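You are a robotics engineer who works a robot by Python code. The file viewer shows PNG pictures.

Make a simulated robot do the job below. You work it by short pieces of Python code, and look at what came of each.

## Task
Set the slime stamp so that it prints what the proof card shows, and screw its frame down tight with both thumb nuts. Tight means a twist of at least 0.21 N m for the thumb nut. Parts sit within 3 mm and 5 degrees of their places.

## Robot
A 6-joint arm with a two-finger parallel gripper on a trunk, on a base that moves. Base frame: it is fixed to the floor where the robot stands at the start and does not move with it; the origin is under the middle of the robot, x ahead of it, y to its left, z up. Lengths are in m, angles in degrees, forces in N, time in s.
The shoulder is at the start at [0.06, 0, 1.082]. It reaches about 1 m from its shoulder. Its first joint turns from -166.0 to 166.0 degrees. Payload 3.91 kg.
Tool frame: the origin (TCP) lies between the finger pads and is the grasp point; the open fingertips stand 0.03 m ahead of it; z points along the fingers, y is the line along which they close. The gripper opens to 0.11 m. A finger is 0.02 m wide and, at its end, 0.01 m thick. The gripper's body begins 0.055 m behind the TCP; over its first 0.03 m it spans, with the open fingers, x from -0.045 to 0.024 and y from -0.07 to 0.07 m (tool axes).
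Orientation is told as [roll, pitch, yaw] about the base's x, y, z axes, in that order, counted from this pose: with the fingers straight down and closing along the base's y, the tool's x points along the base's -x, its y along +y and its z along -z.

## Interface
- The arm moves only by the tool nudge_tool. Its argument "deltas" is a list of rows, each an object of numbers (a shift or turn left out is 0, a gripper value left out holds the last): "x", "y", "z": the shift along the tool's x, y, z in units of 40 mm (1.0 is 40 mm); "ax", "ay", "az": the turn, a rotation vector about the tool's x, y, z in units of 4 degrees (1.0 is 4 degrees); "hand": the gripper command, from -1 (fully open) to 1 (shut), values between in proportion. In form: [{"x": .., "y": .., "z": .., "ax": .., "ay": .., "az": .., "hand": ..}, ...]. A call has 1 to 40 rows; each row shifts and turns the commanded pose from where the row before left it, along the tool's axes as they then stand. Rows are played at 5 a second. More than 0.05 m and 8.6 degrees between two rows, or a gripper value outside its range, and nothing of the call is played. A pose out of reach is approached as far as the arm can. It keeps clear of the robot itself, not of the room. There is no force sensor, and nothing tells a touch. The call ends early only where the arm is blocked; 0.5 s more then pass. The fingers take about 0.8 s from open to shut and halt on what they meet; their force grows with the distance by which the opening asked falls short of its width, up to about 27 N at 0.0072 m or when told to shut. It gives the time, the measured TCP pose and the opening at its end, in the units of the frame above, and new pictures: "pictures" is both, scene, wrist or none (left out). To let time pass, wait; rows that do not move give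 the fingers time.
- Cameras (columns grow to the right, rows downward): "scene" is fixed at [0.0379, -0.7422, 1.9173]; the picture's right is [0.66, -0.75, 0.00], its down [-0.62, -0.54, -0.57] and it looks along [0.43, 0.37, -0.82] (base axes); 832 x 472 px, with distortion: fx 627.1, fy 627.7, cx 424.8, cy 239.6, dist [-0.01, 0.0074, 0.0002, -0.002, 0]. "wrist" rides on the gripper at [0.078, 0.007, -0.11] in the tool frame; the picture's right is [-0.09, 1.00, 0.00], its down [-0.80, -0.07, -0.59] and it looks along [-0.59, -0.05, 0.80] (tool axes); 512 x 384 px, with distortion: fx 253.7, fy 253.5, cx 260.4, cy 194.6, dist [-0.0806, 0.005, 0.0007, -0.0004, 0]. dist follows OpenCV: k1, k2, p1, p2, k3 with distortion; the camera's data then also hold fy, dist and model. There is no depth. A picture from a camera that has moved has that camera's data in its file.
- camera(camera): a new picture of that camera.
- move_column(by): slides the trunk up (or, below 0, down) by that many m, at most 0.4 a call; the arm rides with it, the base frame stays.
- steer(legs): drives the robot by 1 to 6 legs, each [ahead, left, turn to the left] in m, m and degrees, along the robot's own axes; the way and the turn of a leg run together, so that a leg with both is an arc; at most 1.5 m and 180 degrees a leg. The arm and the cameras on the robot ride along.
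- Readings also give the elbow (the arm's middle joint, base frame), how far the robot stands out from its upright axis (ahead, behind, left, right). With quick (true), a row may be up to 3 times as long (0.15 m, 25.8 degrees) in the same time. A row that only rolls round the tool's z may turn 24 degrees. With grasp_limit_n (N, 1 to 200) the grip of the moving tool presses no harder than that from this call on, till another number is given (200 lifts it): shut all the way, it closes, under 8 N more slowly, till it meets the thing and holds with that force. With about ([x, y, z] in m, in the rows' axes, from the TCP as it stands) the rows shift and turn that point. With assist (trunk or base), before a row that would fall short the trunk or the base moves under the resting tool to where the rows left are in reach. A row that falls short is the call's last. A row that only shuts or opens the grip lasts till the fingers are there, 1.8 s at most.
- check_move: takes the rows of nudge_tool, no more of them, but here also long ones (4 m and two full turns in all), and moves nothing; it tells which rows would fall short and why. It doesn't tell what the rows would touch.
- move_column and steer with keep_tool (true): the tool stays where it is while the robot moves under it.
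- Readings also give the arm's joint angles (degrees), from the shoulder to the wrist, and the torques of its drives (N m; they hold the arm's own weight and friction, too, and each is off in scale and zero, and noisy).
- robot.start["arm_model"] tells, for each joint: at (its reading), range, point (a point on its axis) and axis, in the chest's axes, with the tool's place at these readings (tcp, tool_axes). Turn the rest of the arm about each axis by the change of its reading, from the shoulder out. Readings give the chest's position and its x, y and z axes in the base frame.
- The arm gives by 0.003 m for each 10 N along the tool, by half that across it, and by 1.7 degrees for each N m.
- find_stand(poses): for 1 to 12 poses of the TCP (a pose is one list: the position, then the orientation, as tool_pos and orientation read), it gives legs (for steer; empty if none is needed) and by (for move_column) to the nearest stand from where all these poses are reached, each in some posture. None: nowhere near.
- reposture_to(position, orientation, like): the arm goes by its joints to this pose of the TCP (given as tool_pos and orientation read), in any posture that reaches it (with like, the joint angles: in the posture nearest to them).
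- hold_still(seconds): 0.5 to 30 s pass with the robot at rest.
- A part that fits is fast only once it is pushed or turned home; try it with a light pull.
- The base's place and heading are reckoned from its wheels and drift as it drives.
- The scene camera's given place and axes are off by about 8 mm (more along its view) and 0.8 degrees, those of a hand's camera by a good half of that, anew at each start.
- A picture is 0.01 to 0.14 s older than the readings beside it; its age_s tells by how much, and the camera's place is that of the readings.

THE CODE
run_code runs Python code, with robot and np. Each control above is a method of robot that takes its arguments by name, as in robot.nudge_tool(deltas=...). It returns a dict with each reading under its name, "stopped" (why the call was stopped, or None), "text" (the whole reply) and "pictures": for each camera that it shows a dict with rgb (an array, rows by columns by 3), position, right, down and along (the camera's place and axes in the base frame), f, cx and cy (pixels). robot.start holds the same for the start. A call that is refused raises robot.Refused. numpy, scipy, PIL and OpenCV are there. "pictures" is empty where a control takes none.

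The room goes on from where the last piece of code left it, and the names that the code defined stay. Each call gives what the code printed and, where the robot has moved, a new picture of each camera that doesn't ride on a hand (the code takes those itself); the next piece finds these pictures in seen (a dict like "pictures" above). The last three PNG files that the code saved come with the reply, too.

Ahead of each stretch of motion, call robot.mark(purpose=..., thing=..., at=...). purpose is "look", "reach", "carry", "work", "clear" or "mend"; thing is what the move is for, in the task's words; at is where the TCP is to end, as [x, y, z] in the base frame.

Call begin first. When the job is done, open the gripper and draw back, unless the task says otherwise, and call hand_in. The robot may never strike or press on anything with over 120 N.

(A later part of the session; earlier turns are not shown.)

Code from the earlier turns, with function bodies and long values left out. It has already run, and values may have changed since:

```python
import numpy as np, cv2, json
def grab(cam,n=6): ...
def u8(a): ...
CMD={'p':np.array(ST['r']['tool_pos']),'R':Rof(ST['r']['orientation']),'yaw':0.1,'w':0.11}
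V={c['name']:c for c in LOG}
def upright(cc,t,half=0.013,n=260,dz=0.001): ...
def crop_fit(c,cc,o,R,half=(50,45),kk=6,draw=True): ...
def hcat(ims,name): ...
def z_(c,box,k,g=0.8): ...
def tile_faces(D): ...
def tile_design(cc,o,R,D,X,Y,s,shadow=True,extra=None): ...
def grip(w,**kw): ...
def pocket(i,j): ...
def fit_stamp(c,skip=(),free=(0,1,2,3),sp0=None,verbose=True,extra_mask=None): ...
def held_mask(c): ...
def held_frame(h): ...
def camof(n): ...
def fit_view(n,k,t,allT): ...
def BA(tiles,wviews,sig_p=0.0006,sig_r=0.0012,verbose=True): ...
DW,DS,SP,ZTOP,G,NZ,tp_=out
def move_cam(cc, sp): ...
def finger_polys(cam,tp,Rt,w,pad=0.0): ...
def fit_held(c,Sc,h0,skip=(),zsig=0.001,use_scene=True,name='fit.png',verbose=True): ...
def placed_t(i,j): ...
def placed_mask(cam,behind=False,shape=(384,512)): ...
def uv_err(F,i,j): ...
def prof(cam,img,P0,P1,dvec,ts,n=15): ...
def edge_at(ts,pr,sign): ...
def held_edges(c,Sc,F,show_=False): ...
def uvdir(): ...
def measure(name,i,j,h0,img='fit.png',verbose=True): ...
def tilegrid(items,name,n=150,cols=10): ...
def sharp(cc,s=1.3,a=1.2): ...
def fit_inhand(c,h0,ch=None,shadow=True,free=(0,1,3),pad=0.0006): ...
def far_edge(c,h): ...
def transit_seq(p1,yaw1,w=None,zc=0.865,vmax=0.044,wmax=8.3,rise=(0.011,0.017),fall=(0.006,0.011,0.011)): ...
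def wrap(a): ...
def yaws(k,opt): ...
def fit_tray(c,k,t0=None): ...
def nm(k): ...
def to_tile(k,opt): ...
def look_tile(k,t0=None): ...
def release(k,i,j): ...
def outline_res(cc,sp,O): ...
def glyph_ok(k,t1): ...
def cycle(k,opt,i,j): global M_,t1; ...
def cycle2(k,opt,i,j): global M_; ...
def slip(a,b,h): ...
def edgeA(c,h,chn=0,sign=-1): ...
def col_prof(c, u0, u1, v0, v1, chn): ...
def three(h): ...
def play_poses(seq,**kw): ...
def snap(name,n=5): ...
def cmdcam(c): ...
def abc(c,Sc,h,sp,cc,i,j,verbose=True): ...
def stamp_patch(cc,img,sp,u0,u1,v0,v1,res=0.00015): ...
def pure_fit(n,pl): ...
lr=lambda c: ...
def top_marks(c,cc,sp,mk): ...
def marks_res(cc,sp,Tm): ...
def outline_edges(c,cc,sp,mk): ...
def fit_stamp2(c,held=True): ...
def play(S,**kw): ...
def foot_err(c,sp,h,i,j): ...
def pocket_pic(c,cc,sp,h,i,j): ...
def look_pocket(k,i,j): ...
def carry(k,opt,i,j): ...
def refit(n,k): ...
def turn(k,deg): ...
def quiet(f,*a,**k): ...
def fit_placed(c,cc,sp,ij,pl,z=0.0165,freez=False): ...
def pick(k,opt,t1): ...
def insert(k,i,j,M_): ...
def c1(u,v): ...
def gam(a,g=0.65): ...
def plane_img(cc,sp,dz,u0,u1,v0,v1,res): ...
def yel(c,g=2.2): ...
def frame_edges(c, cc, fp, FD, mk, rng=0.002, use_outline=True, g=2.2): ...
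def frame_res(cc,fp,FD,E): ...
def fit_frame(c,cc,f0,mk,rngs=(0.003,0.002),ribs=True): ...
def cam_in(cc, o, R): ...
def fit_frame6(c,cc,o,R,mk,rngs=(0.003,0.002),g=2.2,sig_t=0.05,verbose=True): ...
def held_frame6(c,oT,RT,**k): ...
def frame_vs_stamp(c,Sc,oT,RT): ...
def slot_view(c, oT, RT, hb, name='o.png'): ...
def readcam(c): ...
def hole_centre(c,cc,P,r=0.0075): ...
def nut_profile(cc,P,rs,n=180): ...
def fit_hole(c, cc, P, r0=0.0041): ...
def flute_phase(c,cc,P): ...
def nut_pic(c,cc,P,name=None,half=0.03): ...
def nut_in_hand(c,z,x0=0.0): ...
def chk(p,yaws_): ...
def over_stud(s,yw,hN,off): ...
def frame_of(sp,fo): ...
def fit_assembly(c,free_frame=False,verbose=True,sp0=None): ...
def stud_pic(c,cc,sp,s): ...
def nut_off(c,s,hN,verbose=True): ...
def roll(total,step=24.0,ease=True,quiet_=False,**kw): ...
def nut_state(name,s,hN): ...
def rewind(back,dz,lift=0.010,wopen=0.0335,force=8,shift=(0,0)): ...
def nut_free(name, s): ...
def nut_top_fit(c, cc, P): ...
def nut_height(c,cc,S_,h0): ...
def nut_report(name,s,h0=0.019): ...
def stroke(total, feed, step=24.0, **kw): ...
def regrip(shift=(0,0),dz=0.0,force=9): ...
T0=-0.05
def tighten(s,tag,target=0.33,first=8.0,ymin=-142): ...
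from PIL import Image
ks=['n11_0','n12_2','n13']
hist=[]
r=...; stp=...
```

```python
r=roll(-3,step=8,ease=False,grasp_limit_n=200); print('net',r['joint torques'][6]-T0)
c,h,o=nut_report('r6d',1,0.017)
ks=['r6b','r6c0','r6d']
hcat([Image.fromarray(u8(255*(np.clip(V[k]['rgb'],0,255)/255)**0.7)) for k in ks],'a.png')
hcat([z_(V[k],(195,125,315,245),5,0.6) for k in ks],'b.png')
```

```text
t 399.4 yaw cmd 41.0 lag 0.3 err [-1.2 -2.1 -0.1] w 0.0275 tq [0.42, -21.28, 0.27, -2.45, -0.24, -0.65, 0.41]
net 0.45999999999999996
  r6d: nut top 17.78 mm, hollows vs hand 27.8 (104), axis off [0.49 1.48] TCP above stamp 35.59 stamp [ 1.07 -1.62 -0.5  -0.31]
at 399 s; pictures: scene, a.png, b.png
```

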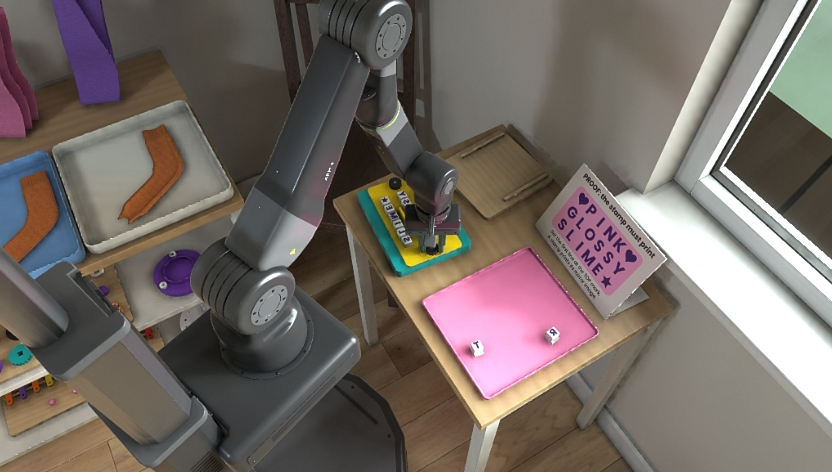

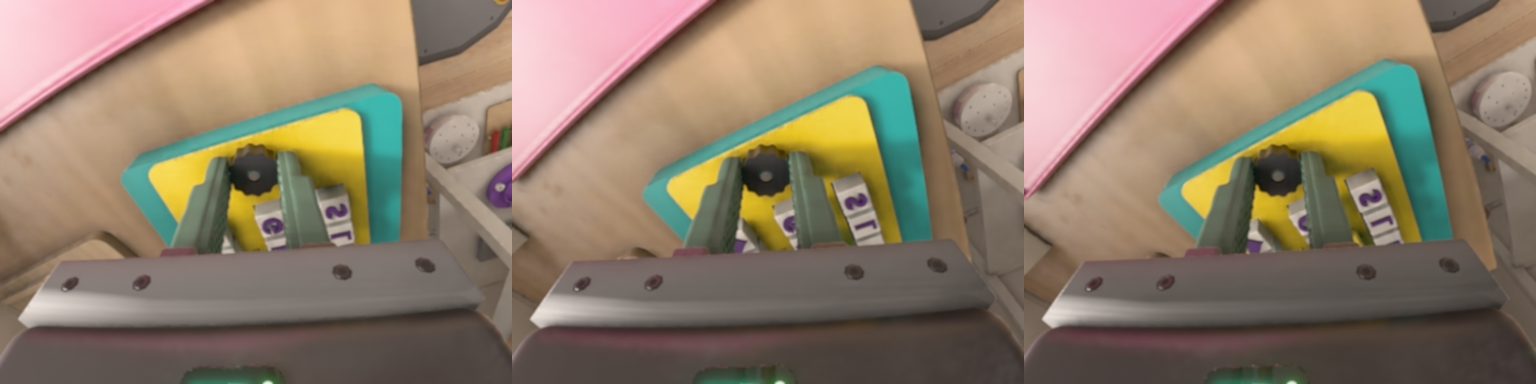

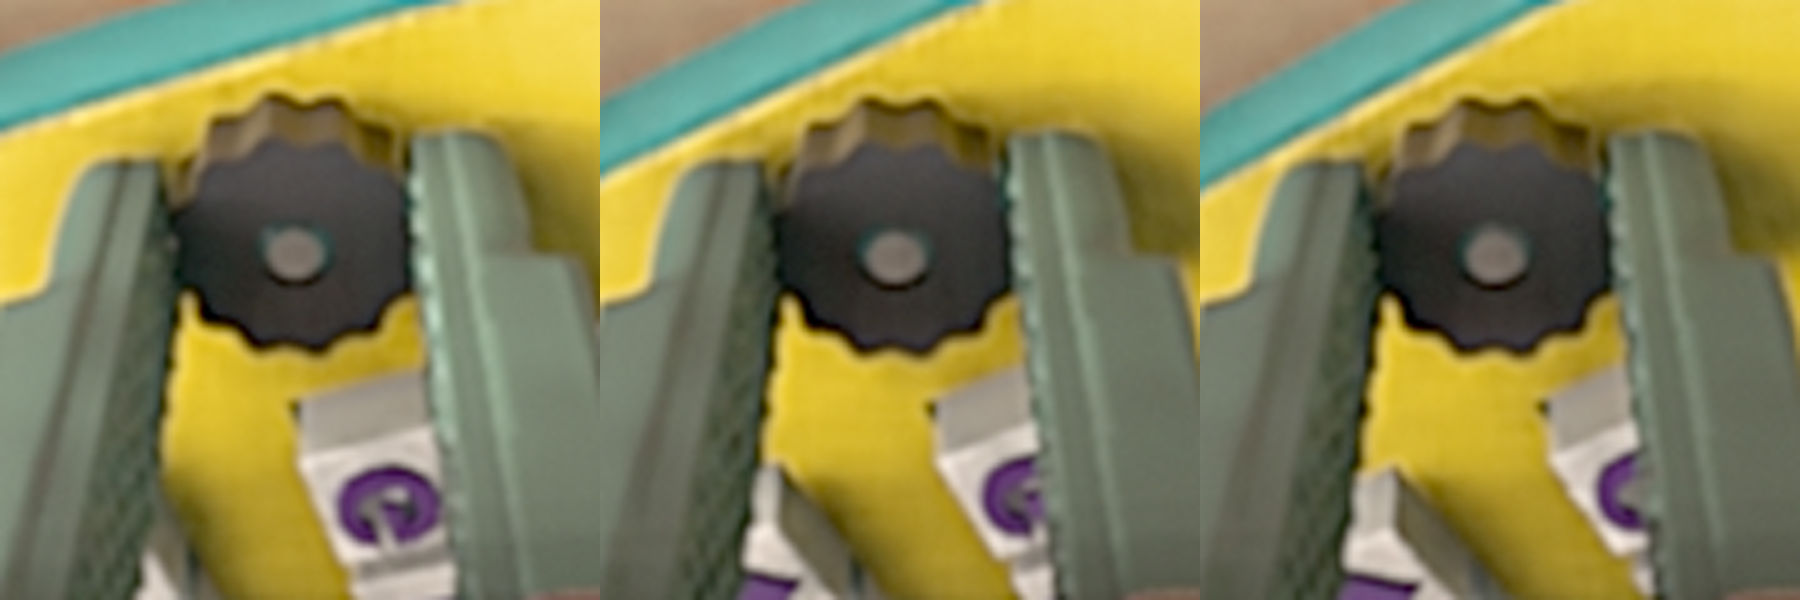

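```python
p0=CMD['p'].copy(); yw=float(CMD['yaw'])
p1=np.array([p0[0]-0.035,p0[1]-0.015,0.985])
robot.mark(purpose='clear',thing='thumb nut',at=[float(v) for v in p1])
grip(0.0345)
zs=np.array([0.004,0.014,0.030,0.052,0.078,0.104,0.127,0.145,0.156,p1[2]-p0[2]])
S=[]
for z in zs:
    u=np.clip((z-0.03)/(zs[-1]-0.03),0,1)
    w=0.0345 if z<0.05 else 0.11
    S.append([p0[0]+(p1[0]-p0[0])*u,p0[1]+(p1[1]-p0[1])*u,p0[2]+z,yw,w])
play(np.array(S))
c=snap('final',6)
Image.fromarray(cv2.resize(u8(255*(np.clip(c['rgb'],0,255)/255)**0.8),None,fx=2.5,fy=2.5,interpolation=cv2.INTER_CUBIC)).save('a.png')
Sf=grab('scene',8)
z_(Sf,(330,140,510,300),6,0.8).save('b.png')
```

```text
grip t 400.9 pos [0.6355, -0.2576, 0.8231] w 0.0345
t 403.3 pos [0.6009, -0.2739, 0.9855] ori [-0.1, -0.3, 40.8] w 0.1099 err [-0.5 -1.6  0.5] rows 10
at 403 s; pictures: scene, a.png, b.png
```

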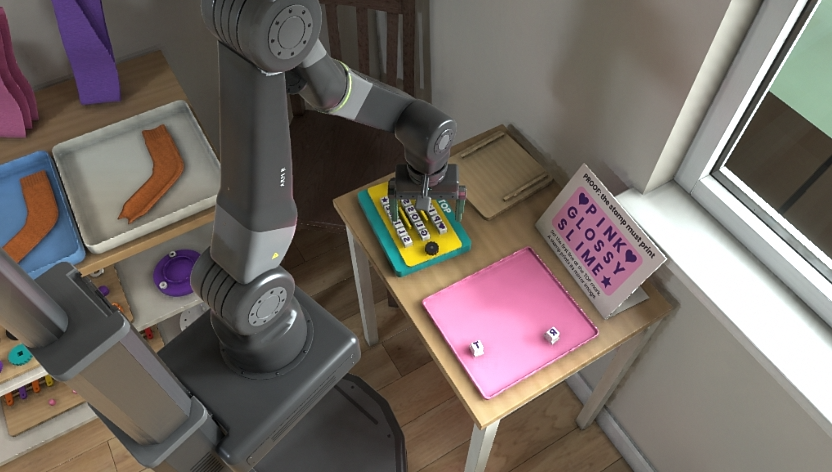

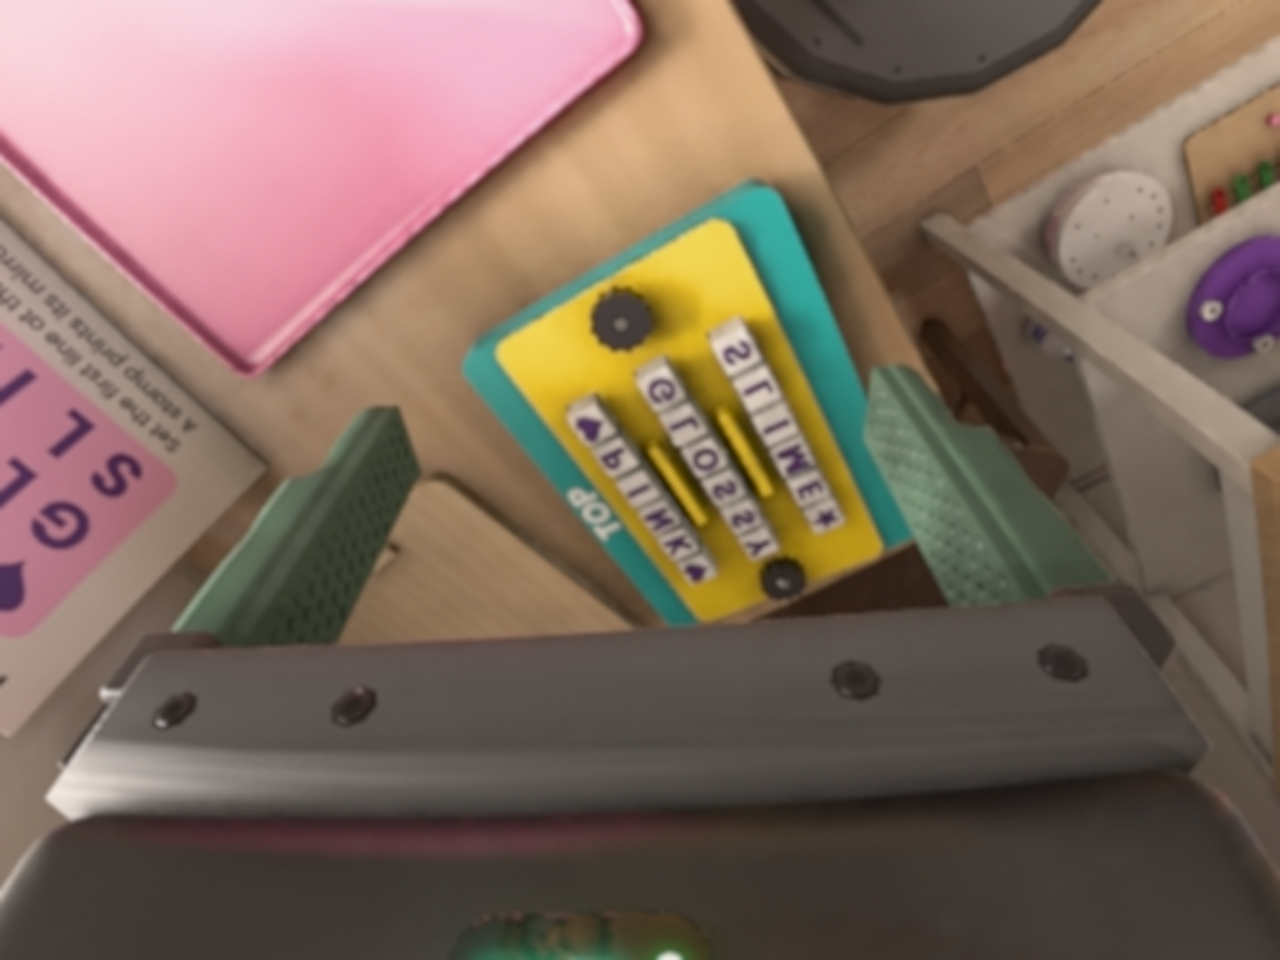

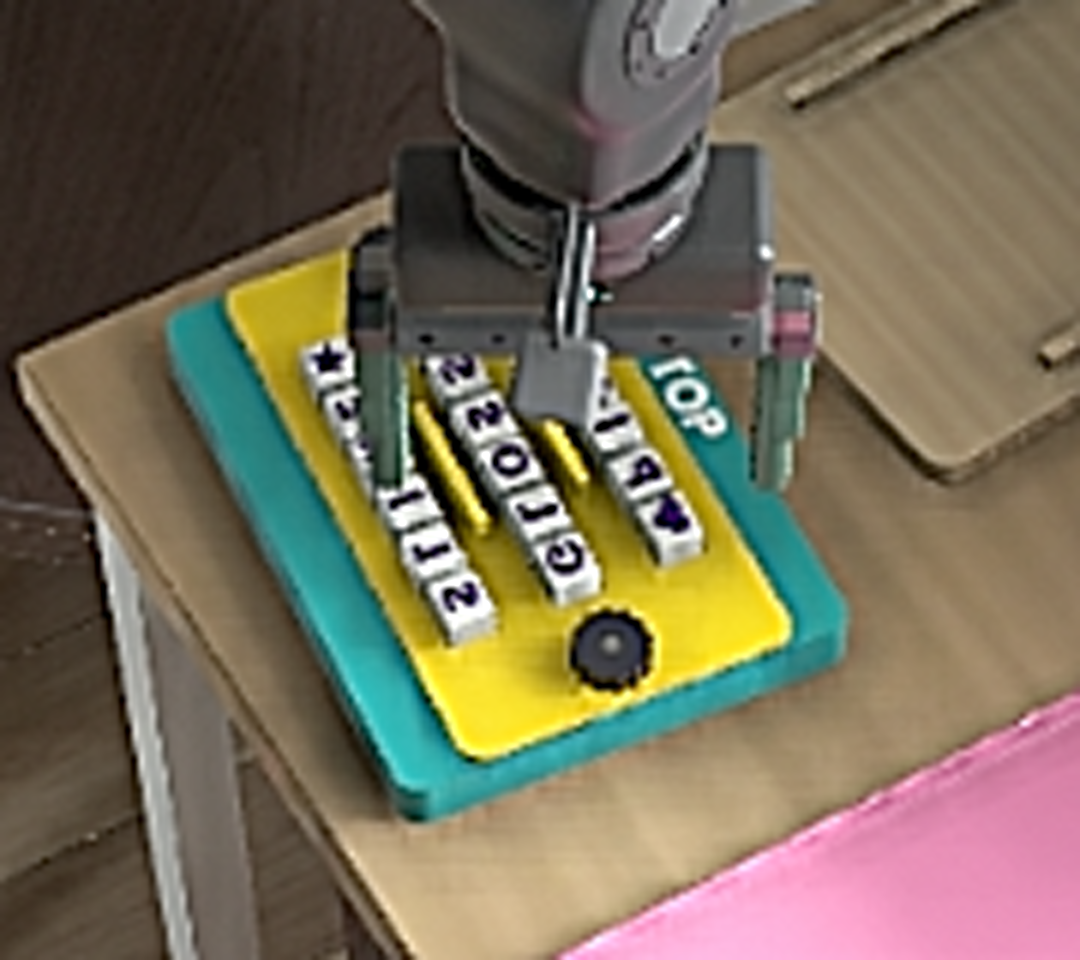

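```python
c=snap('final2',16)
sp,fo,cc=fit_assembly(c,verbose=False); print(((sp-SP)*[1000,1000,1000,57.3]).round(2),fo)
a=c['rgb']; a=a+1.2*(a-cv2.GaussianBlur(a,(0,0),1.3))
k=5
big=cv2.resize(u8(255*(np.clip(a,0,255)/255)**0.8),None,fx=k,fy=k,interpolation=cv2.INTER_CUBIC)
M=cv2.getRotationMatrix2D((278*k,180*k),-120,1.0); M[:,2]+=np.array([600-278*k,480-180*k])
rot=cv2.warpAffine(big,M,(1200,960),flags=cv2.INTER_CUBIC)
Image.fromarray(rot[:,::-1]).save('a.png')
z_(Sf,(530,155,675,325),5,0.9).save('b.png')
```

```text
(cc, sp, dz, u0, u1, v0, v1, res)
[ 0.05 -1.44 -1.53  0.26] [-3.01998102e-04  7.96135825e-04  4.00344328e-03 -2.35689614e-05]
at 403 s; pictures: a.png, b.png
```

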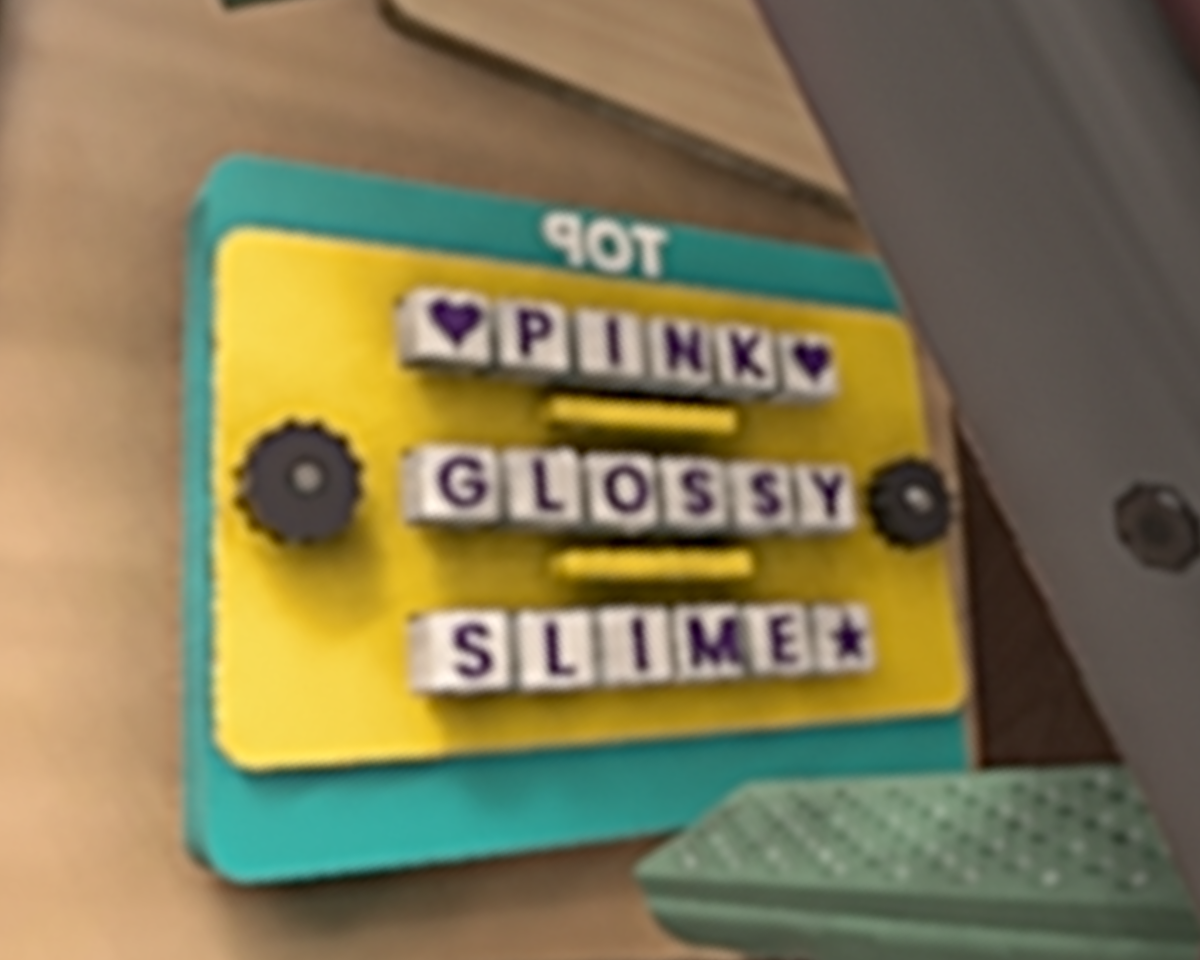

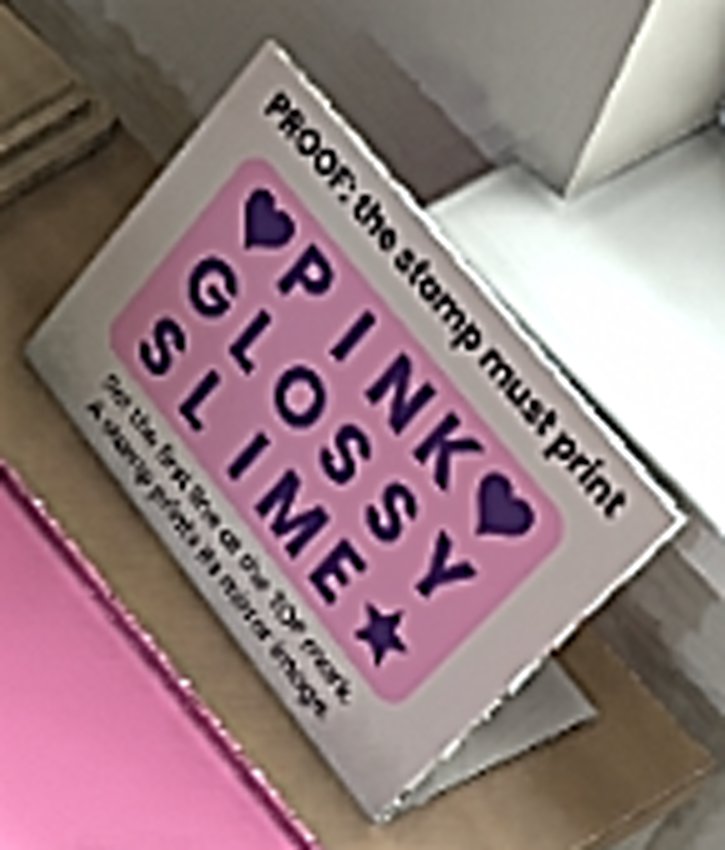

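Request:
hand_in()

```text
Handed in.
```

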